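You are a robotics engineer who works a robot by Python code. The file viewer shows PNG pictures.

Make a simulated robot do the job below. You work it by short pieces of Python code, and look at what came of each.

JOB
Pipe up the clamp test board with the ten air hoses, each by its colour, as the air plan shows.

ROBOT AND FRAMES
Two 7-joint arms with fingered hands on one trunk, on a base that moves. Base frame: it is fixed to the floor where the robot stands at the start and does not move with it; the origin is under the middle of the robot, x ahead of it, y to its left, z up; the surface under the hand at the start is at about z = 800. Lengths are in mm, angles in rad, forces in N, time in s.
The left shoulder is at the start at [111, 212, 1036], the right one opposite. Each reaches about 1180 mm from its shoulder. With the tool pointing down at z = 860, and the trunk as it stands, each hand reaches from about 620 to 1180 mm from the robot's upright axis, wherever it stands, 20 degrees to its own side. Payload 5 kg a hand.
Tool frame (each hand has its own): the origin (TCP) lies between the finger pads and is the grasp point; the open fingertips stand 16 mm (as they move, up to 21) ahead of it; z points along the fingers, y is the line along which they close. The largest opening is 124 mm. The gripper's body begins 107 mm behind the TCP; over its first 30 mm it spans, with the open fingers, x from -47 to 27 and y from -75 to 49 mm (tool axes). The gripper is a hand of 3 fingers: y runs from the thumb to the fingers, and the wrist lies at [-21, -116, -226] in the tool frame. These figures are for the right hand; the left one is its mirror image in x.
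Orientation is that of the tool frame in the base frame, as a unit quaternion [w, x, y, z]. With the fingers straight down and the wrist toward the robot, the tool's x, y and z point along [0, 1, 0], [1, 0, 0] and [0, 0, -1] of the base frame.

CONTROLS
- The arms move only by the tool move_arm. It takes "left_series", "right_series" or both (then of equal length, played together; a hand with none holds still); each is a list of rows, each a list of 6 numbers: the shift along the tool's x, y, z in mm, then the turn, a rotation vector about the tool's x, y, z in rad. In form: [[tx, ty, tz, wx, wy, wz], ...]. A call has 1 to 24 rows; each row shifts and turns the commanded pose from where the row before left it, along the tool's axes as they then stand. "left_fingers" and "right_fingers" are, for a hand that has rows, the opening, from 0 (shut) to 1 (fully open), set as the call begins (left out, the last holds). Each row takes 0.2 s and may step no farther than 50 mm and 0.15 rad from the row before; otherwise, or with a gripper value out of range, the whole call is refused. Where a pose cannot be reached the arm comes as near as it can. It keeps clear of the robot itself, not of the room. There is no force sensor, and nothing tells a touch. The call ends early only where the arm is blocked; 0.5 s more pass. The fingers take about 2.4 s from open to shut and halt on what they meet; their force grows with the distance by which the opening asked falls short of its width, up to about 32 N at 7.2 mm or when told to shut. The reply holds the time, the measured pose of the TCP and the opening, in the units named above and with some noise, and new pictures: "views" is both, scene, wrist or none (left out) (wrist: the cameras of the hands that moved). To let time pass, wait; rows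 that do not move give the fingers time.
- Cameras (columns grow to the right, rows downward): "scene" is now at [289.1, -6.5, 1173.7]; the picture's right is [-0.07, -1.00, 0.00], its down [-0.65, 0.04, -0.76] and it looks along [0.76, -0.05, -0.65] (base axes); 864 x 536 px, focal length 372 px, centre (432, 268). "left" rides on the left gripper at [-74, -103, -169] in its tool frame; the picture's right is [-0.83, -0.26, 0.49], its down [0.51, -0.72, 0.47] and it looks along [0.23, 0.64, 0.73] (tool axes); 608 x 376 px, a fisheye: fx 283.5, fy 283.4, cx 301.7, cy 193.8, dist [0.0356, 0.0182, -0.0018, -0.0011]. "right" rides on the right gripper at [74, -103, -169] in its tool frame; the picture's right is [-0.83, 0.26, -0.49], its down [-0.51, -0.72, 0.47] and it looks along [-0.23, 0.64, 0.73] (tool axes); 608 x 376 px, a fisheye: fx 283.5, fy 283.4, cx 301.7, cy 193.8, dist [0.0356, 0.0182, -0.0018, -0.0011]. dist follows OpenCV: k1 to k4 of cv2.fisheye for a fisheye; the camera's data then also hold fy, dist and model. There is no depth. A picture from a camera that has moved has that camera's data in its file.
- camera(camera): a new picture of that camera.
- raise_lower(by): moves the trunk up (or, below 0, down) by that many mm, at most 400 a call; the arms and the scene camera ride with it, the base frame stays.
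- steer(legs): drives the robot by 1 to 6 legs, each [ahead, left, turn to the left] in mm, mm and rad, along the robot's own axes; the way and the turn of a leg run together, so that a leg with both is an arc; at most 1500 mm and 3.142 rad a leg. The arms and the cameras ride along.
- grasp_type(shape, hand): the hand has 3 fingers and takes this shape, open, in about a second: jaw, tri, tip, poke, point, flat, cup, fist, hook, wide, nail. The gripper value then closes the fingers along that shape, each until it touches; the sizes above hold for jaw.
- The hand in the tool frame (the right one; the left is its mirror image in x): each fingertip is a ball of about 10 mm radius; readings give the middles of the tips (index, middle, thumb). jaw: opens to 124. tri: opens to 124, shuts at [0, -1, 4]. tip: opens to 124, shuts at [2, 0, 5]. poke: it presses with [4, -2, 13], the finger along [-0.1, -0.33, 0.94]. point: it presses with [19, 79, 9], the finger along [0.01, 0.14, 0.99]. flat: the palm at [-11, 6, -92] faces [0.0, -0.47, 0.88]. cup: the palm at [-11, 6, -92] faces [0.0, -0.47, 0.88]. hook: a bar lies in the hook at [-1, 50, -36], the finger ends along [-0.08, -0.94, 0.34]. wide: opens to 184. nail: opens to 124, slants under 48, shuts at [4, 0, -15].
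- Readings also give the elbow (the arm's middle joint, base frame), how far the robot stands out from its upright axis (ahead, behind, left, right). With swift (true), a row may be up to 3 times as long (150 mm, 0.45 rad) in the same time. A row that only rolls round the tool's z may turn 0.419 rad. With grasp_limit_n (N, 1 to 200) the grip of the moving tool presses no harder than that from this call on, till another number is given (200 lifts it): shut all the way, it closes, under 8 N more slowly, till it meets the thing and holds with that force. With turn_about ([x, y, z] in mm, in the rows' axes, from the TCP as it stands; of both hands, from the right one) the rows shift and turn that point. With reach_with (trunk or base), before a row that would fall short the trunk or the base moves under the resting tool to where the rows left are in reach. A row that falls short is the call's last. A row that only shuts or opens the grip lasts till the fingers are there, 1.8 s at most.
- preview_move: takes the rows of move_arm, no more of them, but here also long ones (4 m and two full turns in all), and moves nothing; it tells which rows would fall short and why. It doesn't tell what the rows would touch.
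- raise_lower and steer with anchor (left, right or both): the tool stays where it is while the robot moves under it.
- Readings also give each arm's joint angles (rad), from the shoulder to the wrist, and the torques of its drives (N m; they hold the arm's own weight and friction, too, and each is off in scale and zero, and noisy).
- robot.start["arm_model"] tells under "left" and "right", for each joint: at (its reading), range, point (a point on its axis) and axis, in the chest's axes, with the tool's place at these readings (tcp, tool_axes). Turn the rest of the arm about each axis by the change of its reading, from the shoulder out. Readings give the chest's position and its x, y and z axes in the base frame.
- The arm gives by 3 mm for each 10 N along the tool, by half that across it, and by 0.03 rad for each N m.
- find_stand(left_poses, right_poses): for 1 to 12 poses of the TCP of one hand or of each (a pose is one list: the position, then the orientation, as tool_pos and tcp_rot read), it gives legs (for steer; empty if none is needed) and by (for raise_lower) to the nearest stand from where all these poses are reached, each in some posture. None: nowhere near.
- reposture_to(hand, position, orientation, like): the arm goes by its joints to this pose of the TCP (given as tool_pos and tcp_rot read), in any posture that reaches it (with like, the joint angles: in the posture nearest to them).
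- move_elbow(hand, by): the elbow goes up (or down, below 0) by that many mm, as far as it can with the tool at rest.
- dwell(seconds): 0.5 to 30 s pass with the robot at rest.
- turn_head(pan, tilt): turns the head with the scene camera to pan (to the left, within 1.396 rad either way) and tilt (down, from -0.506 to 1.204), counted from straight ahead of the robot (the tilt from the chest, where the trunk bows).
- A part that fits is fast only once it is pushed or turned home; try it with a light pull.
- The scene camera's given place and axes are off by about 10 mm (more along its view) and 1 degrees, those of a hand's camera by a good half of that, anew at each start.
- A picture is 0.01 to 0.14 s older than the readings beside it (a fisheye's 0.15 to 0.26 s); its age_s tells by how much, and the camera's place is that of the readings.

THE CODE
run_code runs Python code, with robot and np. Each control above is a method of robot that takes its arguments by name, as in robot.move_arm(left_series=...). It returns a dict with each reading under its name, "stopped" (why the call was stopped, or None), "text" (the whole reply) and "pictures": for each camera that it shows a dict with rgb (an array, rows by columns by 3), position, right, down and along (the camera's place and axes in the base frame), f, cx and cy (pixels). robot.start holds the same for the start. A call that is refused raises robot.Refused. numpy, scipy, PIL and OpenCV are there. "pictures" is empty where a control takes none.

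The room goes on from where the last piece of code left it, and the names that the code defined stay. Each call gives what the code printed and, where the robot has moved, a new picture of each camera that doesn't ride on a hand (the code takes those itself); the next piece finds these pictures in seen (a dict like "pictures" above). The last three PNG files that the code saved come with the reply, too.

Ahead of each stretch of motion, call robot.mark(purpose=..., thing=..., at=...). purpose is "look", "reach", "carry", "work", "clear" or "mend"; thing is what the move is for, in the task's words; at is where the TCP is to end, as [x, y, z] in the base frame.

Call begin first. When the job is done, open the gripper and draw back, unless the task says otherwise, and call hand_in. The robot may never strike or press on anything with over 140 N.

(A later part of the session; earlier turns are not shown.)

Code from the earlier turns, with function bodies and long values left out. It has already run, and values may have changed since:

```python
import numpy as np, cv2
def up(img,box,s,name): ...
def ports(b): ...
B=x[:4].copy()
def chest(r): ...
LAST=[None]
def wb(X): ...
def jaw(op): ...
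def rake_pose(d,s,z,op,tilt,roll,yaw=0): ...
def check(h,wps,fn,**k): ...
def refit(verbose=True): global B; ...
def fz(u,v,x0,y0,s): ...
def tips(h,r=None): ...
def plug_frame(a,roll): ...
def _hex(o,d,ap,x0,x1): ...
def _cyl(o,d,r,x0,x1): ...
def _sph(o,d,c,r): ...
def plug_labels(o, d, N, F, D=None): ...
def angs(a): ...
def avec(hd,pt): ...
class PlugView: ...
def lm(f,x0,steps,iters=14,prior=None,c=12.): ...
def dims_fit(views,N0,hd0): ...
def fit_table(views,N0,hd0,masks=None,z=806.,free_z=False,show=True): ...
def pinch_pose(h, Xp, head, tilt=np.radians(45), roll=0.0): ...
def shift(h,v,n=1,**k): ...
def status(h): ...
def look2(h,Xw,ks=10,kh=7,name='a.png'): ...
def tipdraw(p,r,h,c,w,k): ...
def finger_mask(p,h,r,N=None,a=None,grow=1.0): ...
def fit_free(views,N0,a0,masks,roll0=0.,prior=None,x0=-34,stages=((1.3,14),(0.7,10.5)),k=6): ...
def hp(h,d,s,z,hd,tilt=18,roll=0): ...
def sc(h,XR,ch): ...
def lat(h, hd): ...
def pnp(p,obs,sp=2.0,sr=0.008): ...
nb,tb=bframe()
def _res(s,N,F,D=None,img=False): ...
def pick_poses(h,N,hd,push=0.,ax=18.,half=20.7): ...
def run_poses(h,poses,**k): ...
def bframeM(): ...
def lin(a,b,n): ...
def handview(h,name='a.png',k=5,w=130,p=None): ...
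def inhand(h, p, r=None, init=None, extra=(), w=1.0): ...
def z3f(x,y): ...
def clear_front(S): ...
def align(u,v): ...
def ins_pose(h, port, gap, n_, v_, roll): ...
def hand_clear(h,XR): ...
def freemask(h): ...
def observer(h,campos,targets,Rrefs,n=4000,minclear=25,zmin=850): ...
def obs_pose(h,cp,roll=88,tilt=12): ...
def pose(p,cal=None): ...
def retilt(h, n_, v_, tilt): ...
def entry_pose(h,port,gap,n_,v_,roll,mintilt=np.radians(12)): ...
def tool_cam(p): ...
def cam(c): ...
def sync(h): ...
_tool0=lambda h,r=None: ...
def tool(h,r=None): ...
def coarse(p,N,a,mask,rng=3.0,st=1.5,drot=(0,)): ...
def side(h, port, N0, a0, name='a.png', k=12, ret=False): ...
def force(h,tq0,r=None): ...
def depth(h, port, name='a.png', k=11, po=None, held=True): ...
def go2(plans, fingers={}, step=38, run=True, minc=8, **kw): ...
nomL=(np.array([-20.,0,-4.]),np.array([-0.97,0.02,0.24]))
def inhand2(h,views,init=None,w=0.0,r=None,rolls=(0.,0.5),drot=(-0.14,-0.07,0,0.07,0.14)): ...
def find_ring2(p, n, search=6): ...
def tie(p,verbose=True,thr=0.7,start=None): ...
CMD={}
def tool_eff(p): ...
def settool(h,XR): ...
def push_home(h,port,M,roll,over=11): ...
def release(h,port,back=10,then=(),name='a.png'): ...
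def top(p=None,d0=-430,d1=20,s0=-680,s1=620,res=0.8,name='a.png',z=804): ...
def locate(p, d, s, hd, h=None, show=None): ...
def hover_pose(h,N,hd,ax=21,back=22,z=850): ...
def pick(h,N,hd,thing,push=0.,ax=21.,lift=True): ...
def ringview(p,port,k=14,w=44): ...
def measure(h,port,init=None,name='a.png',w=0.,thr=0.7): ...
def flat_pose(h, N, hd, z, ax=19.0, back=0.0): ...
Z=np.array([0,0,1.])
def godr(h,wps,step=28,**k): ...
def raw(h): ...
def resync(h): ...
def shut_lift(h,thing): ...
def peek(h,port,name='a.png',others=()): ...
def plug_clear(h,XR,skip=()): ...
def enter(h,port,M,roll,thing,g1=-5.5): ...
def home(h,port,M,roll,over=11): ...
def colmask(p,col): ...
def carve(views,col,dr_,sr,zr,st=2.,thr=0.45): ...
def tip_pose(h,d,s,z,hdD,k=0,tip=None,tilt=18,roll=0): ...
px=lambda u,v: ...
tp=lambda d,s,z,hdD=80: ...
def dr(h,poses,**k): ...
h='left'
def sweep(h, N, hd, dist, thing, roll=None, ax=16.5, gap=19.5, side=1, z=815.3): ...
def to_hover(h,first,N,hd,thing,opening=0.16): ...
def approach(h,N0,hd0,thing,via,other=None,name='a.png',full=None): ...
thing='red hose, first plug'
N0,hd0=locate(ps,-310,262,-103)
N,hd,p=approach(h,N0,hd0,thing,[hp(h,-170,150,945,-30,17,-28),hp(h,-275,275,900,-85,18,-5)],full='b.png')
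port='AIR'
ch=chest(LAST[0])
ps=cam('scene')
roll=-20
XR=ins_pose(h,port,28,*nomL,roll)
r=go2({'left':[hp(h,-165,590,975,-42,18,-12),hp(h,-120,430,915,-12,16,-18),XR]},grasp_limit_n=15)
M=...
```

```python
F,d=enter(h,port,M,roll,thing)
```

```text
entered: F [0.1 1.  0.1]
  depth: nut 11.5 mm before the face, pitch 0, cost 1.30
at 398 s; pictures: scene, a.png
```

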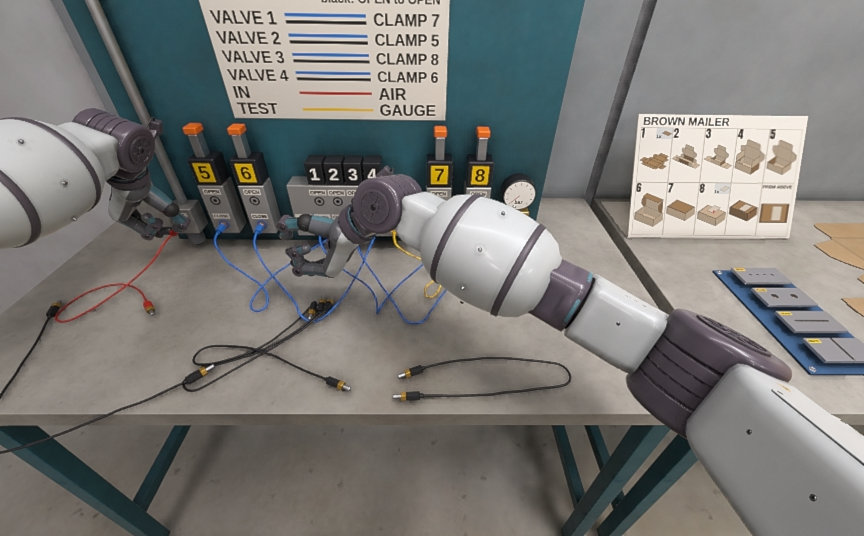

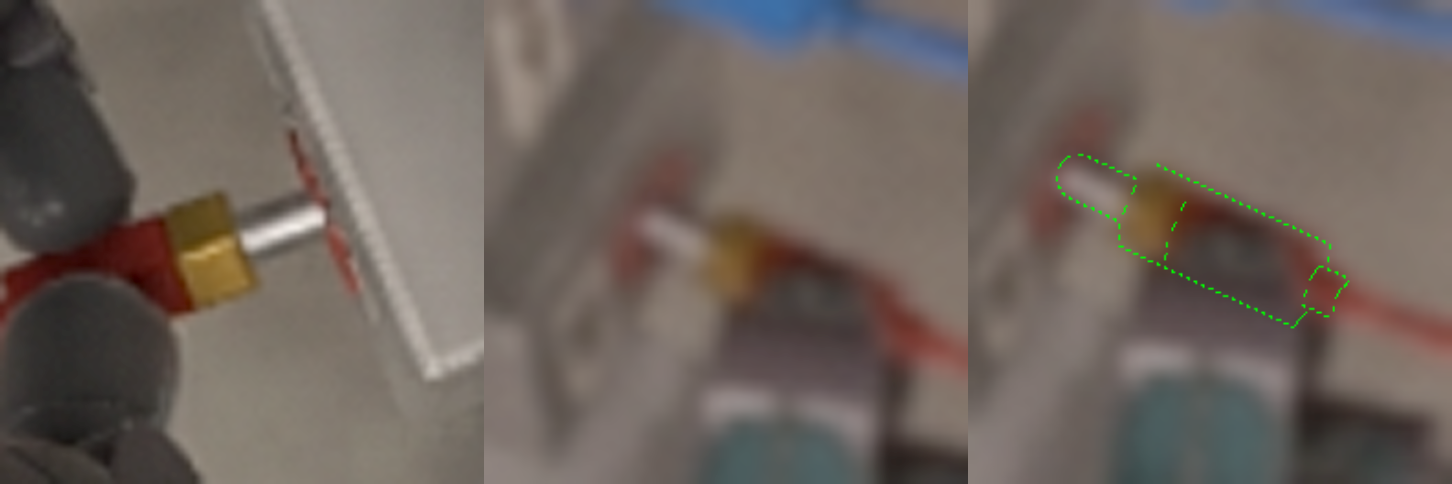

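```python
F,d=home(h,port,M,roll,over=13.5)
```

```text
pushed: F [24.4  4.5  1.1] tips [-7.6, 11.2, -13.2] [3.8, -14.5, -16.4]
  depth: nut 4.0 mm before the face, pitch 0, cost 1.25
at 400 s; pictures: scene, a.png
```

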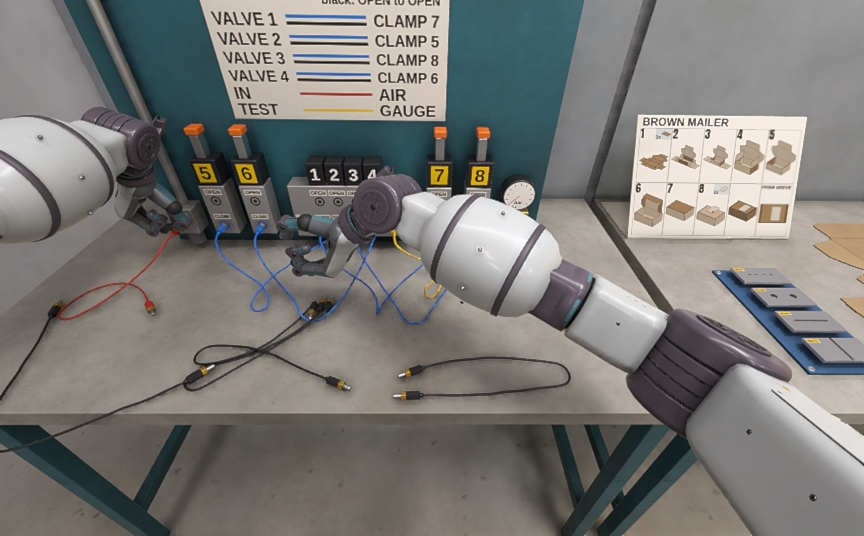

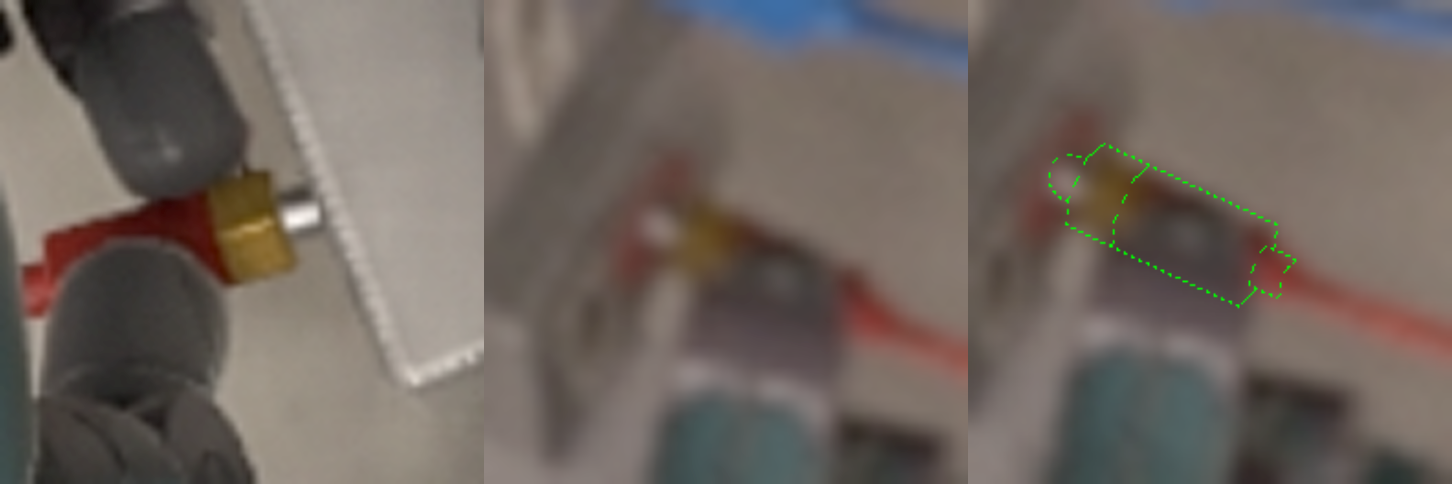

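```python
X,R=CMD[h]; robot.mark(purpose="work", thing=thing+" into AIR", at=(X-4*tb).tolist())
dr(h,[(X-2*tb,R),(X-4*tb,R),(X-4*tb+1.5*nb,R)]); print(force(h,M['tq']).round(1),LAST[0][h+'_fingertips']); d,i2=depth(h,port,None); pw=peek(h,port,others=[i2])
```

```text
[21.8 -2.7  0.9] [[-7.6, 11.2, -13.2], [12.7, -2.7, -71.8], [2.5, -13.8, -16.6]]
  depth: nut 2.5 mm before the face, pitch 0, cost 1.30
at 401 s; pictures: scene, a.png
```

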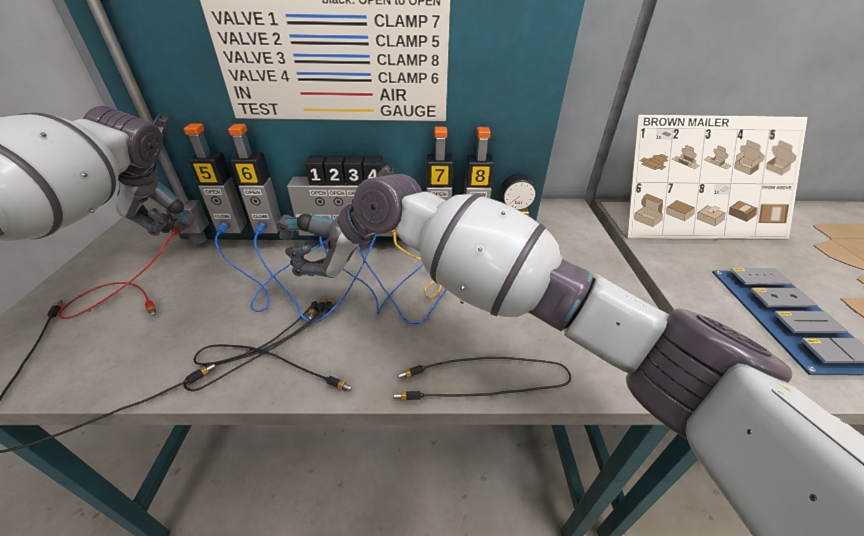

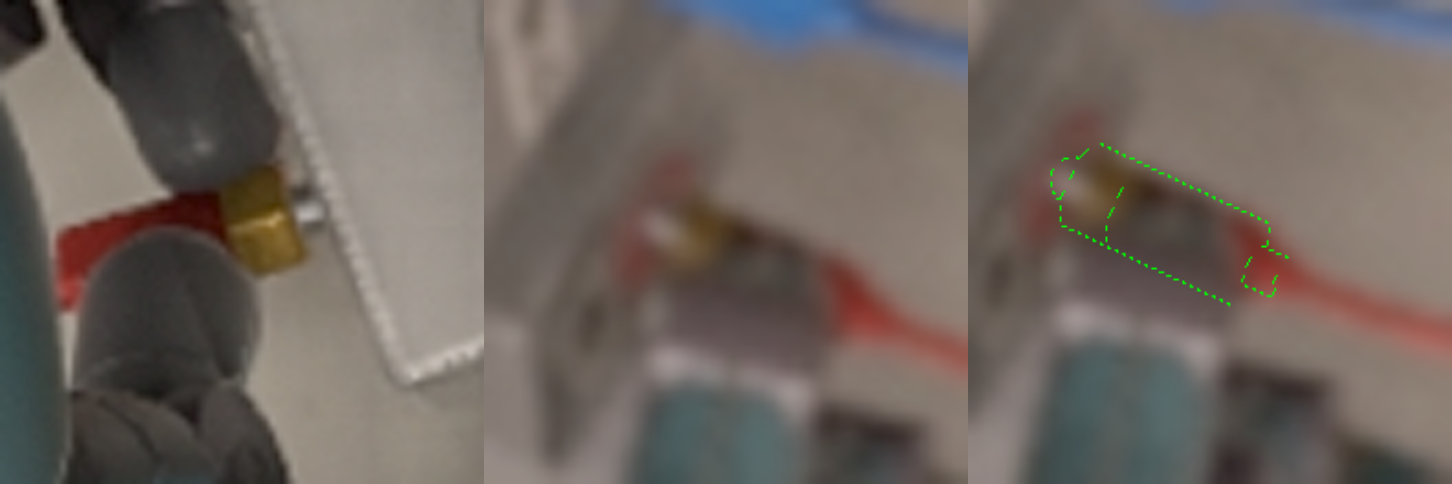

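```python
X,R=CMD[h]
dr(h,[(X+1.5*nb,R),(X+3.5*nb,R)],grasp_limit_n=40); print(force(h,M['tq']).round(1),LAST[0][h+'_fingertips']); d,i2=depth(h,port,None); pw=peek(h,port,others=[i2])
```

```text
[25.6  0.   0.5] [[-6.5, 11.5, -13.1], [12.7, -2.7, -71.8], [4.2, -14.0, -17.3]]
  depth: nut 0.5 mm before the face, pitch 0, cost 1.31
at 401 s; pictures: scene, a.png
```

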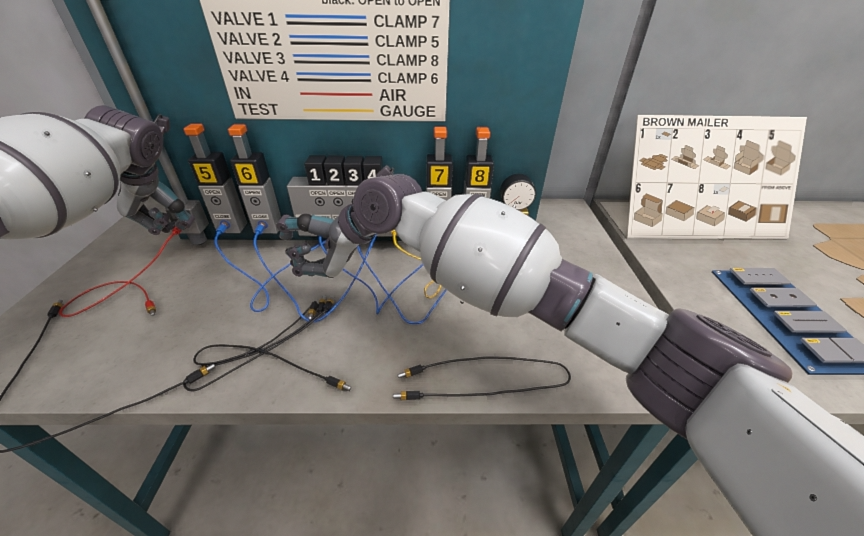

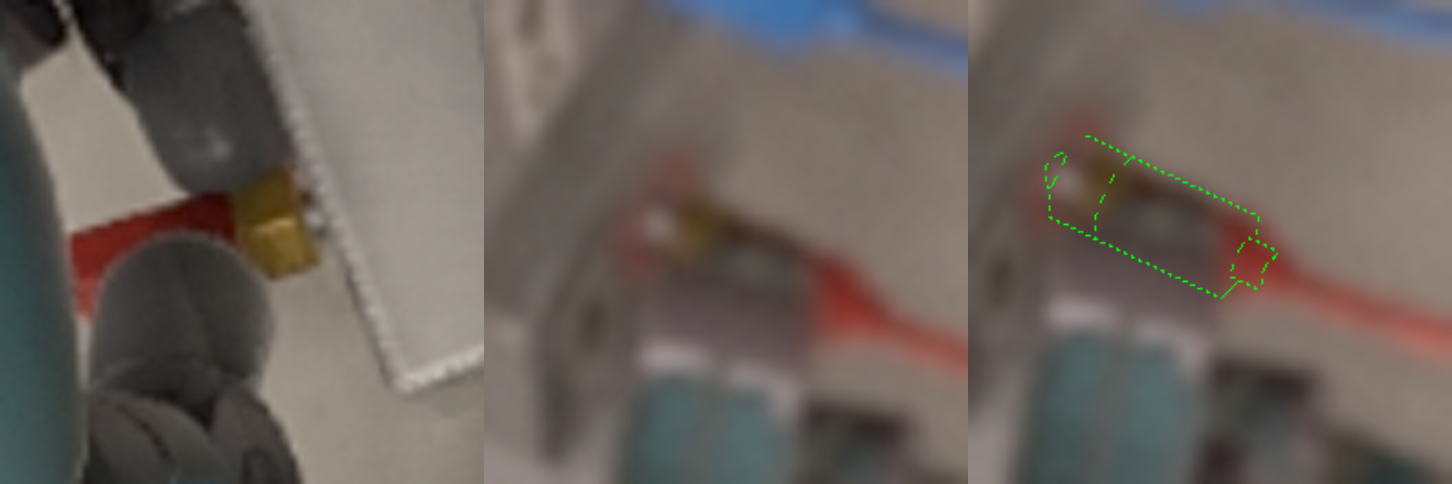

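```python
X,R=CMD[h]; robot.mark(purpose="mend", thing=thing+" in AIR, not yet home", at=(X-22*nb).tolist())
dr(h,[(X-6*nb+0.5*tb,R),(X-11*nb+1*tb,R)]); print(force(h,M['tq']).round(1))
dr(h,[CMD[h]],left_fingers=0.17); X,R=CMD[h]
dr(h,[(X-5*nb,R),(X-10*nb,R)]); M['tq']=list(LAST[0][h+'_joint torques'])
d,i2=depth(h,port,None); pw=peek(h,port,others=[i2]); print(((tips(h)[[0,2]]-ports(B)[port])@bframeM().T).round(1))
```

```text
[-0.6 -3.  -2.3]
  depth: nut 1.0 mm before the face, pitch 3, cost 1.28
[[-22.6  22.7  -0.9]
 [-25.7 -16.9  14.1]]
at 404 s; pictures: scene, a.png
```

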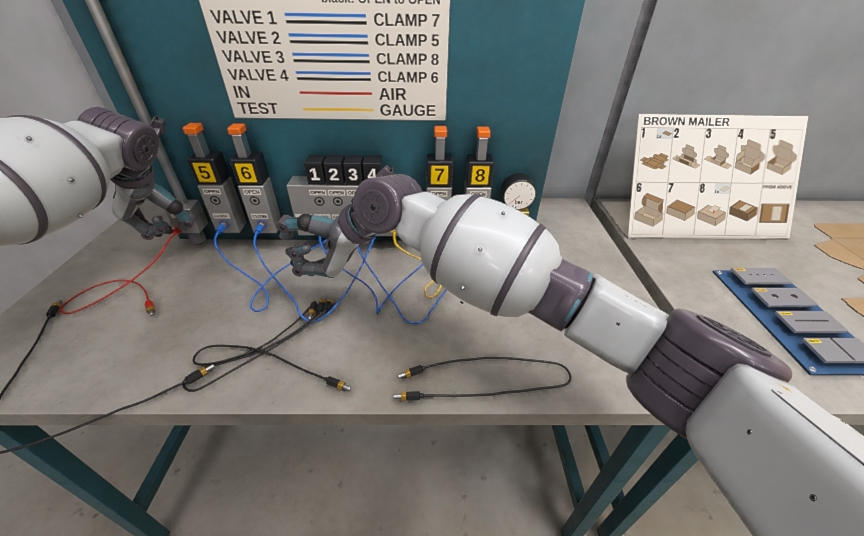

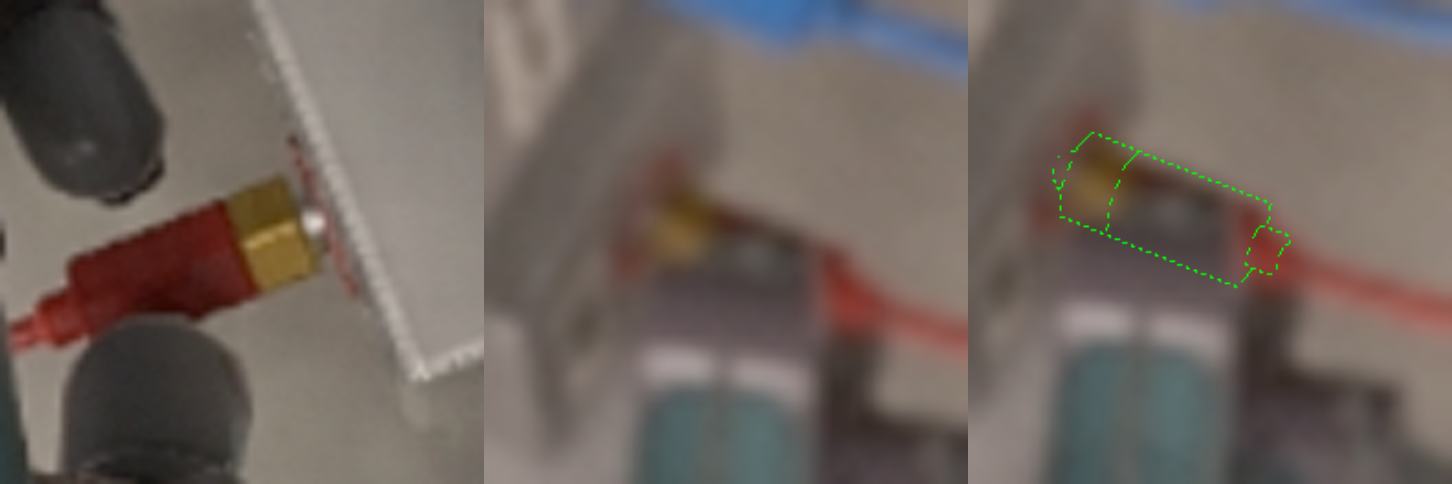

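```python
X,R=CMD[h]; robot.mark(purpose="mend", thing=thing+" in AIR, pushed home", at=(X+3*nb).tolist())
dr(h,[(X+1.2*Z-1*nb,R)],left_fingers=0.0,grasp_limit_n=32); dr(h,[CMD[h]]); F=force(h,M['tq']); print('gripped',F.round(1),LAST[0]['left_opening'])
X,R=CMD[h]; lat_=-0.5*(F[1]*tb+F[2]*Z)
dr(h,[(X+4*nb+lat_-0.7*tb,R),(X+8*nb+lat_-1.4*tb,R)]); F=force(h,M['tq']); print(F.round(1),LAST[0][h+'_fingertips'])
X,R=CMD[h]; lat_=-0.5*(F[1]*tb+F[2]*Z)
dr(h,[(X+2*nb+lat_,R),(X+4.5*nb+lat_,R)]); F=force(h,M['tq']); print(F.round(1),LAST[0][h+'_fingertips'])
d,i2=depth(h,port,None); pw=peek(h,port,others=[i2])
```

```text
gripped [ 0.4 -0.9  1. ] 5.6
[10.3 -0.7  0.1] [[-5.9, 12.1, -13.7], [13.0, -4.5, -64.3], [-1.1, -14.1, -17.4]]
[14.   0.2  0.2] [[-5.9, 12.1, -13.7], [12.0, -4.2, -67.2], [-1.1, -14.1, -17.4]]
  depth: nut -0.5 mm before the face, pitch 0, cost 1.24
at 408 s; pictures: scene, a.png
```

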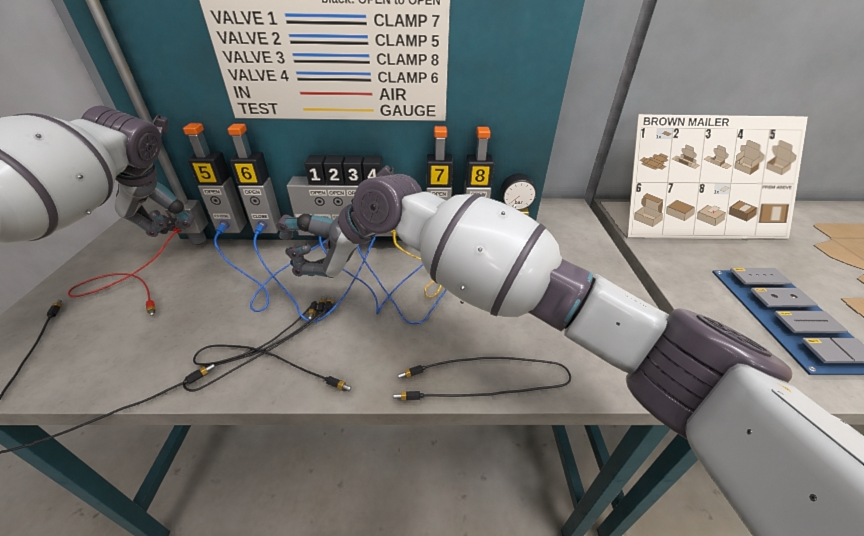

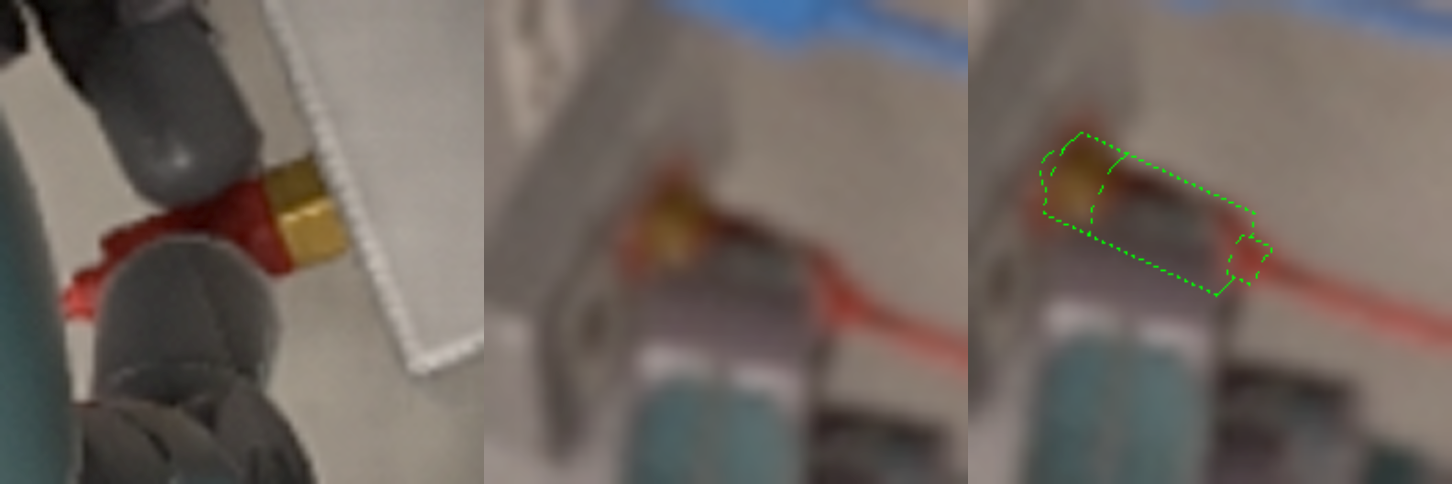

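```python
src='''
def push_home(h,port,M,roll,over=12):
    n2,v2=retilt(h,M['n'],M['v'],max(np.arcsin(M['v'][2]),np.radians(15)))
    Ea=ins_pose(h,port,-10,n2,v2,roll); Em=ins_pose(h,port,-16,n2,v2,roll); Eb=ins_pose(h,port,-14-over,n2,v2,roll); th=-Ea[1][:,1]
    robot.mark(purpose="work", thing=M.get('thing','air hose plug')+" into "+port, at=ins_pose(h,port,-14,n2,v2,roll)[0].tolist())
    Ea=(Ea[0]+0.3*th,Ea[1]); Em=(Em[0]+0.9*th,Em[1])
    dr(h,lin(CMD[h],Ea,2)+[Em],grasp_limit_n=32); F=force(h,M['tq']); print('half way: F',F.round(1))
    la=np.clip(-0.45*F[1],-2,2)*tb+np.clip(-0.35*(F[2]-1),-1.5,1.5)*np.array([0,0,1.])
    r=dr(h,lin((Em[0]+la,Em[1]),(Eb[0]+la+1.6*th,Eb[1]),3)); F=force(h,M['tq']); print('pushed: F',F.round(1),'tips',r[h+'_fingertips'][0],r[h+'_fingertips'][2])
    return F
'''
open('lib26.py','w').write(src); exec(src)
X,R=CMD[h]; dr(h,[(X+2.5*nb,R)]); print(force(h,M['tq']).round(1))
release(h,port,back=10)
ps=cam('scene'); top(ps,-430,0,-250,640,0.62,name='b.png');
```

```text
[18.8  2.3  1.5]
unloaded F [-2.4 -3.8 -0.2] opened 20.4
  depth: nut -0.5 mm before the face, pitch 3, cost 1.22
  depth: nut -1.0 mm before the face, pitch 7, cost 1.56
at 412 s; pictures: scene, a.png, b.png
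```

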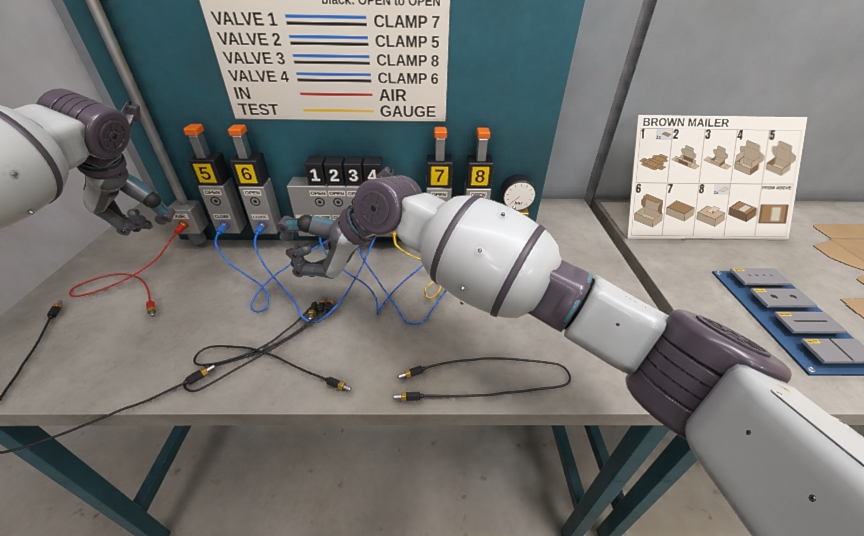

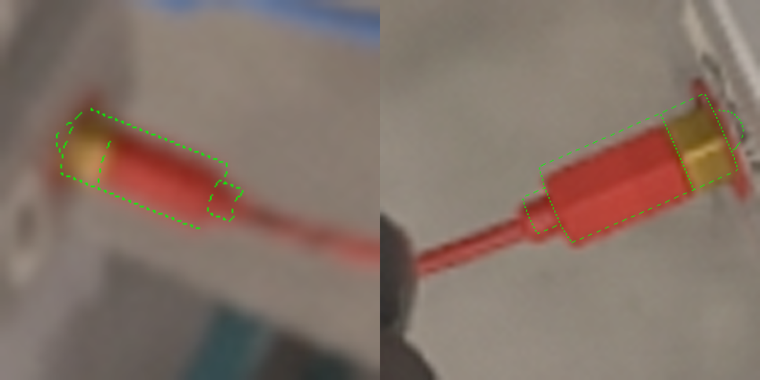

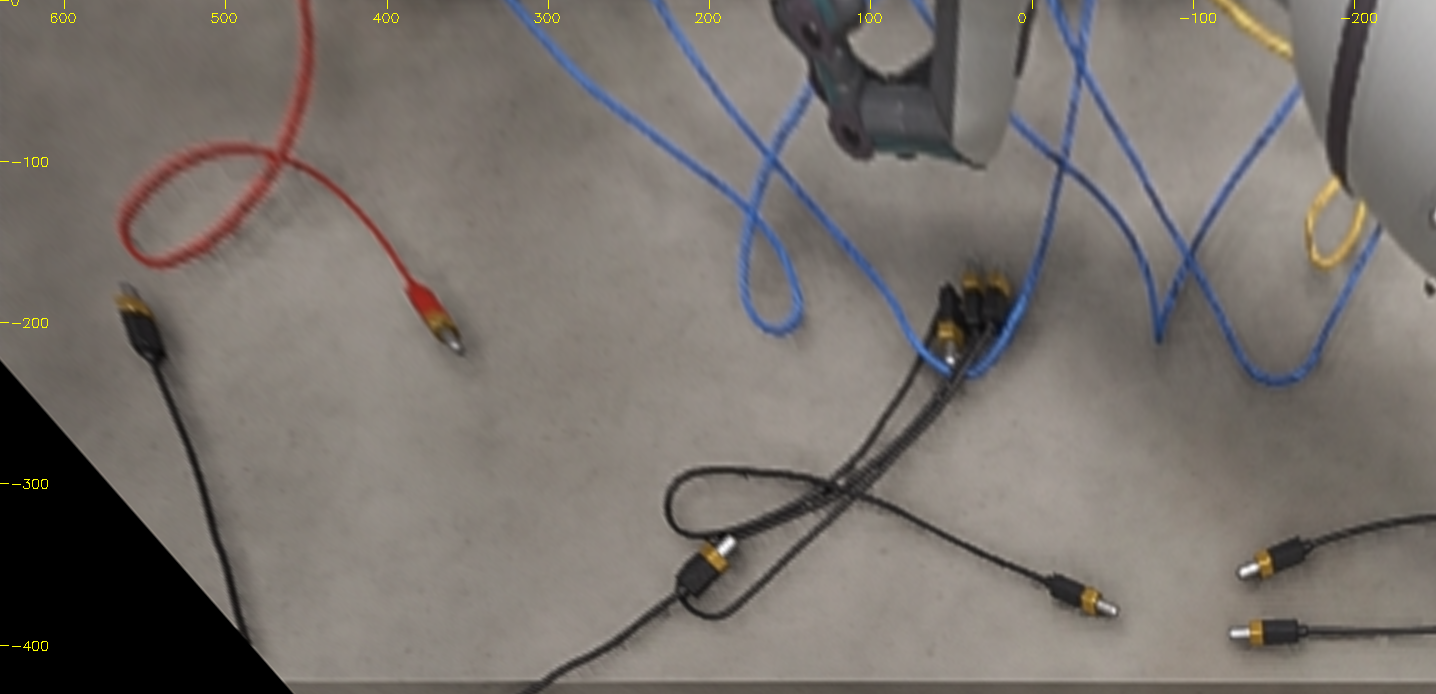

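```python
N0,hd0=locate(ps,-208,360,-143); ch=chest(LAST[0]); g=wb(N0-21*avec(hd0,0))
for hh in (-150,-143,-135,-125,-115): XR=hp(h,g[0],g[1],811,hh); print(hh,round(sc(h,XR,ch),2),hand_clear(h,XR))
thing='red hose, second plug'
CMD[h]=LAST[0]['left_raw']; settool(h,CMD[h])
r=go2({'left':[hp(h,-160,395,945,-45,18,-12),hp(h,-185,385,905,-110,18,-3),hover_pose(h,N0,hd0)],'right':[obs_pose('right',(-120,-340,1045))]},run=False)
```

```text
plug at [-209.1  360.7  806. ] heading -145.2 cost 0.72
-150 0.63 [166. 119.   0.]
-143 0.72 [166. 119.   0.]
-135 0.78 [167. 120.   0.]
-125 0.87 [170. 123.   0.]
-115 0.98 [171. 124.   0.]
left rows 21 clear board/parts/bench [79. 45. 39.]
right rows 21 clear board/parts/bench [148. 103.  70.]
between arms 252
NOT RUN
at 412 s; pictures: scene
```

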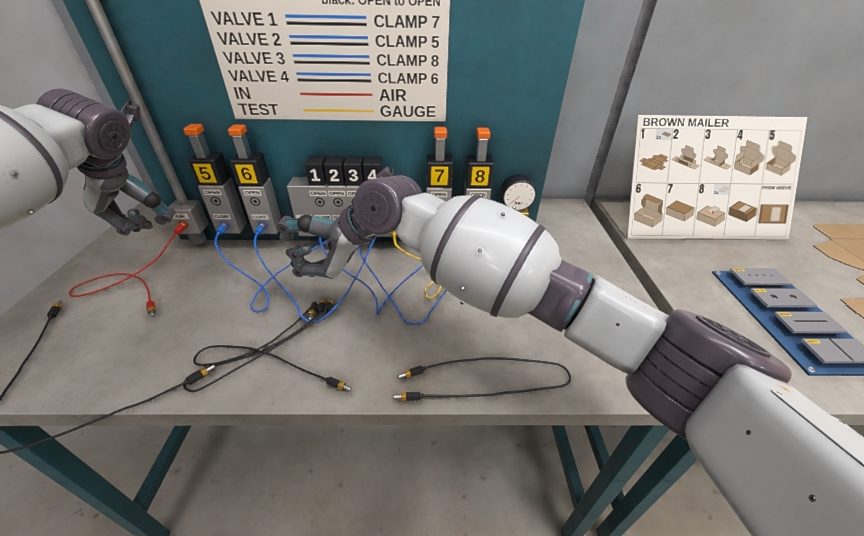

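```python
N,hd,p=approach(h,N0,hd0,thing,[hp(h,-160,395,945,-45,18,-12),hp(h,-185,385,905,-110,18,-3)],other={'right':[obs_pose('right',(-120,-340,1045))]},full='b.png')
```

```text
left rows 21 clear board/parts/bench [79. 45. 39.]
right rows 21 clear board/parts/bench [148. 103.  70.]
between arms 252
left err [-1.   2.6  1. ] q [ 1.77  0.93 -1.19  0.72  2.1  -1.42 -1.05] open 20.4
right err [ 0.7 -1.4  0.2] q [ 1.57  0.65 -1.    1.59  1.67 -1.04  2.44] open 20.6
left rings ['5O', '6O', 'IN'] rms 0.02 cal [-0.3  5.4  6.8] [ 0.16 -0.03  0.46]
plug at [-209.3  360.7  806. ] heading -145.3 cost 1.16
at 417 s; pictures: scene, a.png, b.png
```

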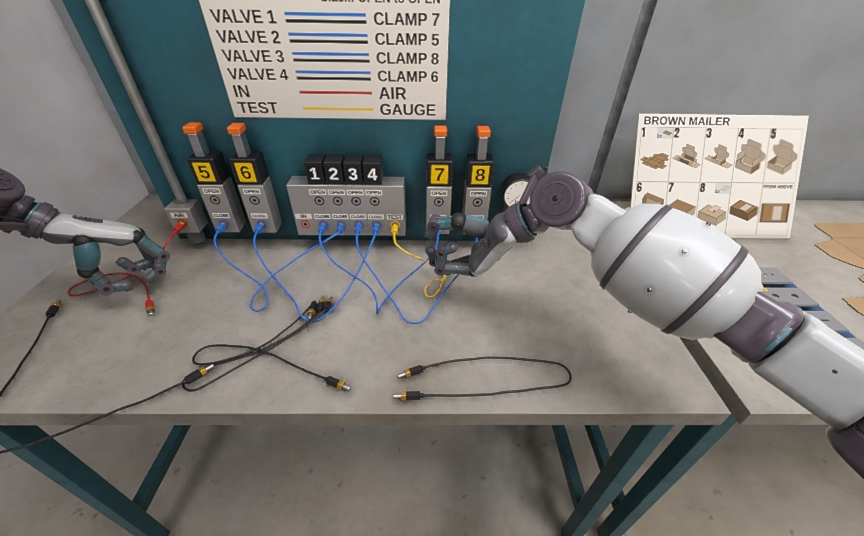

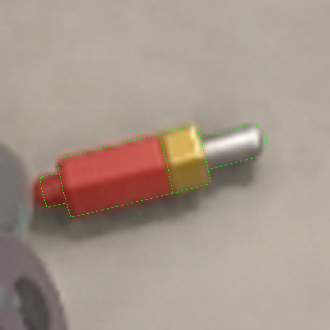

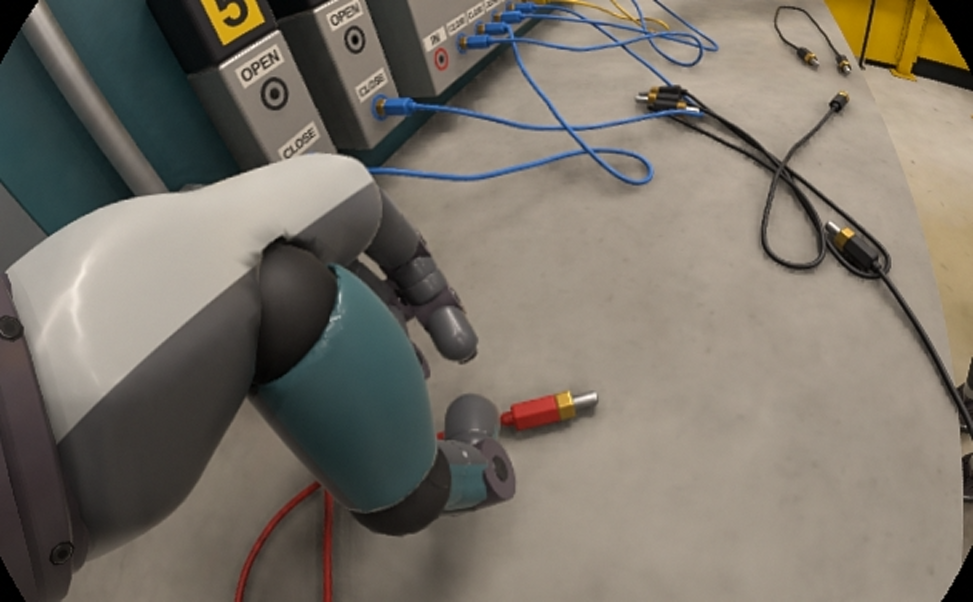

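```python
r=pick(h,N,hd,thing); p,im=handview(h,name='b.png')
port='IN'; roll=-35
print(plug_clear(h,ins_pose(h,port,-14,*nomL,roll)),hand_clear(h,ins_pose(h,port,-14,*nomL,roll)))
if 3<r['left_opening']<10:
    XR=ins_pose(h,port,28,*nomL,roll)
    robot.mark(purpose="carry", thing=thing+" to IN", at=XR[0].tolist())
    r=go2({'left':[hp(h,-225,300,905,-100,18,-8),hp(h,-195,160,930,-45,17,-24),hp(h,-120,95,912,-8,16,-34),XR]},grasp_limit_n=15)
    if r: M=measure(h,port)
```

```text
shut: open 8.4 tips [-5.6, 11.6, -13.4] [-3.0, -17.1, -17.0]
lifted: open 6.0
{'6C': 8.7, '1C': 17.7} [16.  6. 55.]
left rows 23 clear board/parts/bench [58. 48. 38.]
between arms 222
left err [1.9 0.2 0.5] q [ 1.91  0.73 -1.37  1.29  1.25 -1.44  2.26] open 4.1
in hand: nut [-24.9  -1.6  -3.3] axis [-0.98 -0.02  0.21] seat [-4.5 -1.2 -7.8] roll 18 cost 1.48 | yaw -0.7 pitch 2.5 | one-view tip off [-0.1  0.  -1.1]
  rings ['6O', 'IN', '1O', '2O'] 5 tip from IN [-22.7  -1.    2.3]
at 426 s; pictures: scene, b.png, a.png
```

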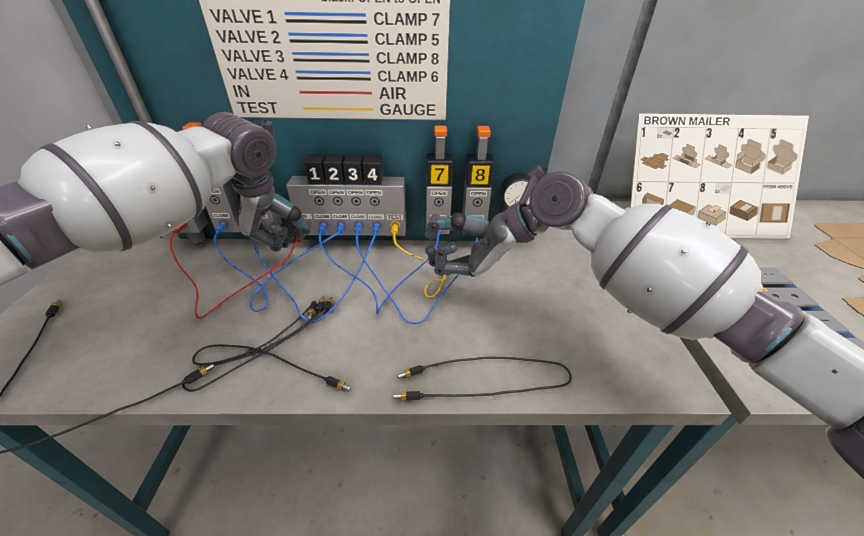

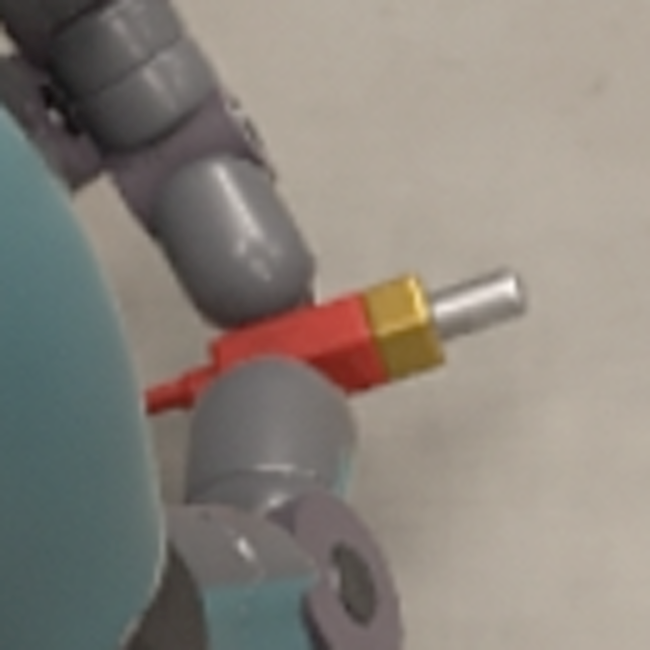

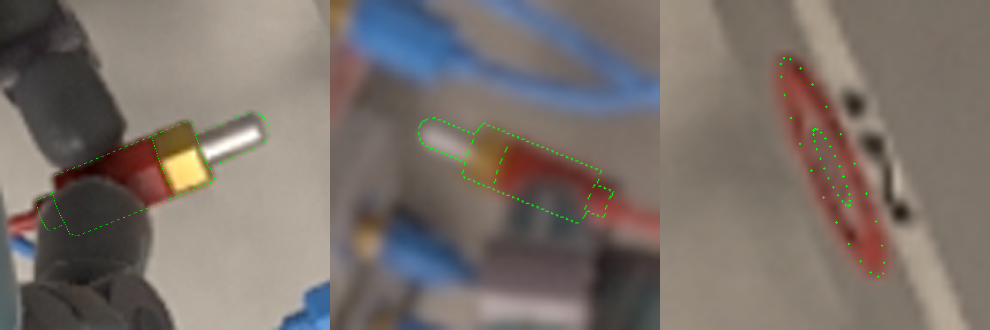

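```python
F,d=enter(h,port,M,roll,thing,g1=-6.5)
```

```text
entered: F [ 3.1 -0.8  0.5]
  depth: nut 10.0 mm before the face, pitch 0, cost 1.74
at 427 s; pictures: scene, a.png
```

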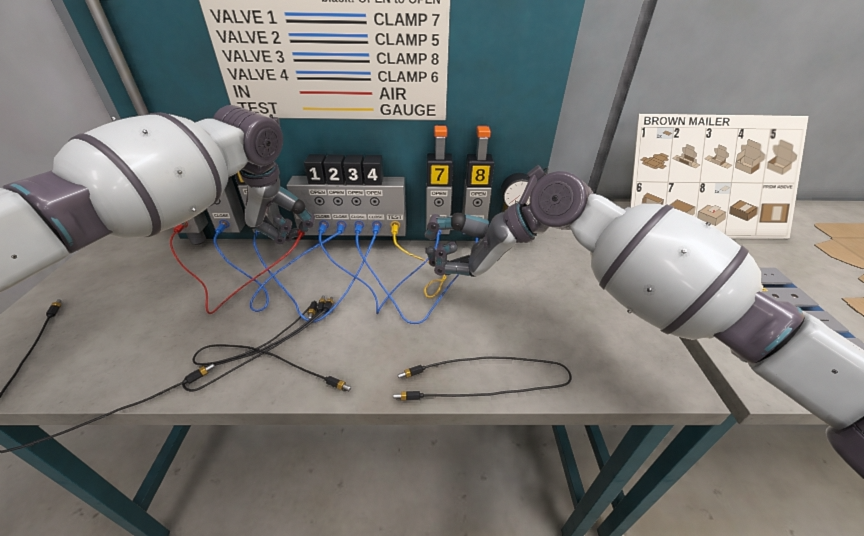

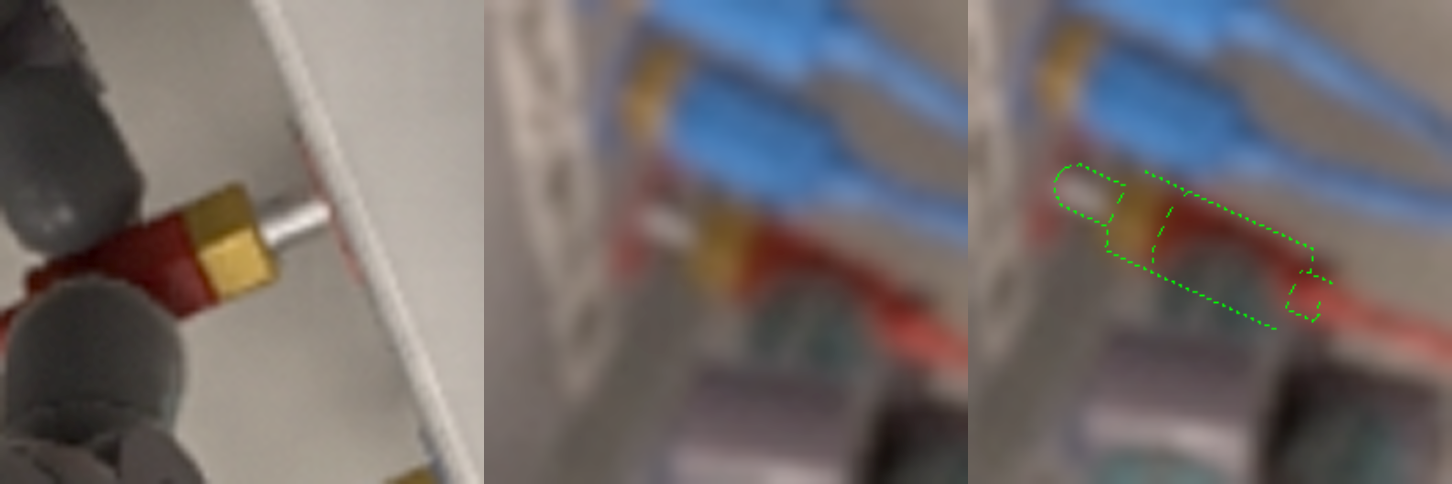

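```python
F,d=home(h,port,M,roll,over=12.5)
```

```text
half way: F [12.   0.7  1.8]
pushed: F [24.4 -0.5  3.4] tips [-6.5, 12.0, -13.3] [1.5, -12.9, -16.8]
  depth: nut -1.5 mm before the face, pitch 0, cost 1.65
at 429 s; pictures: scene, a.png
```

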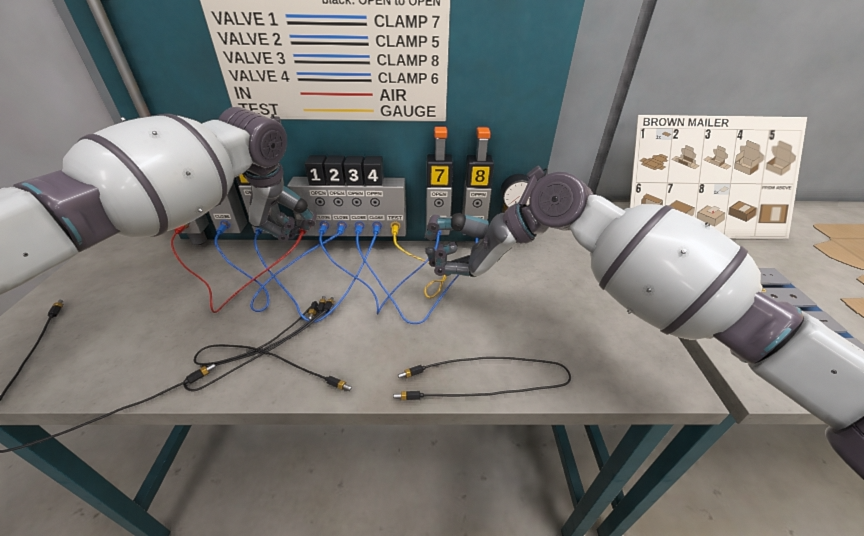

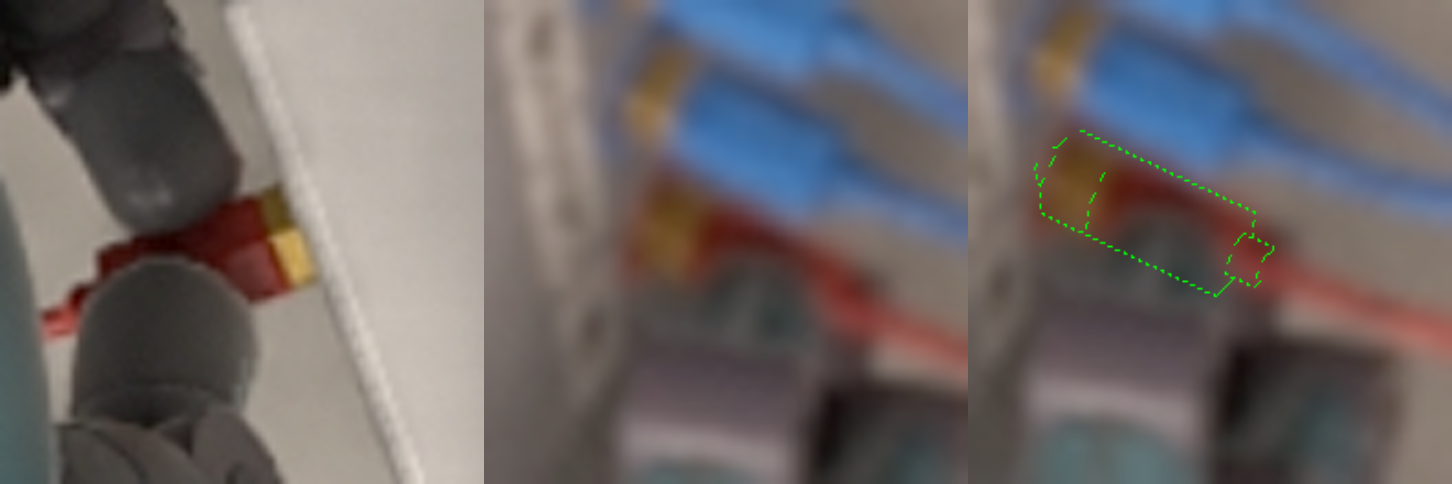

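```python
release(h,port,back=11)
ps=cam('scene'); top(ps,-430,-100,-450,620,0.72,name='b.png'); up((255*(ps['rgb']/255.)**0.7).astype(np.uint8),(170,280,370,400),7,'c.png')
```

```text
unloaded F [-3.5 -2.6  1.1] opened 21.2
  depth: nut -0.5 mm before the face, pitch 3, cost 1.57
  depth: nut 0.5 mm before the face, pitch -3, cost 1.33
at 433 s; pictures: scene, a.png, b.png, c.png
```

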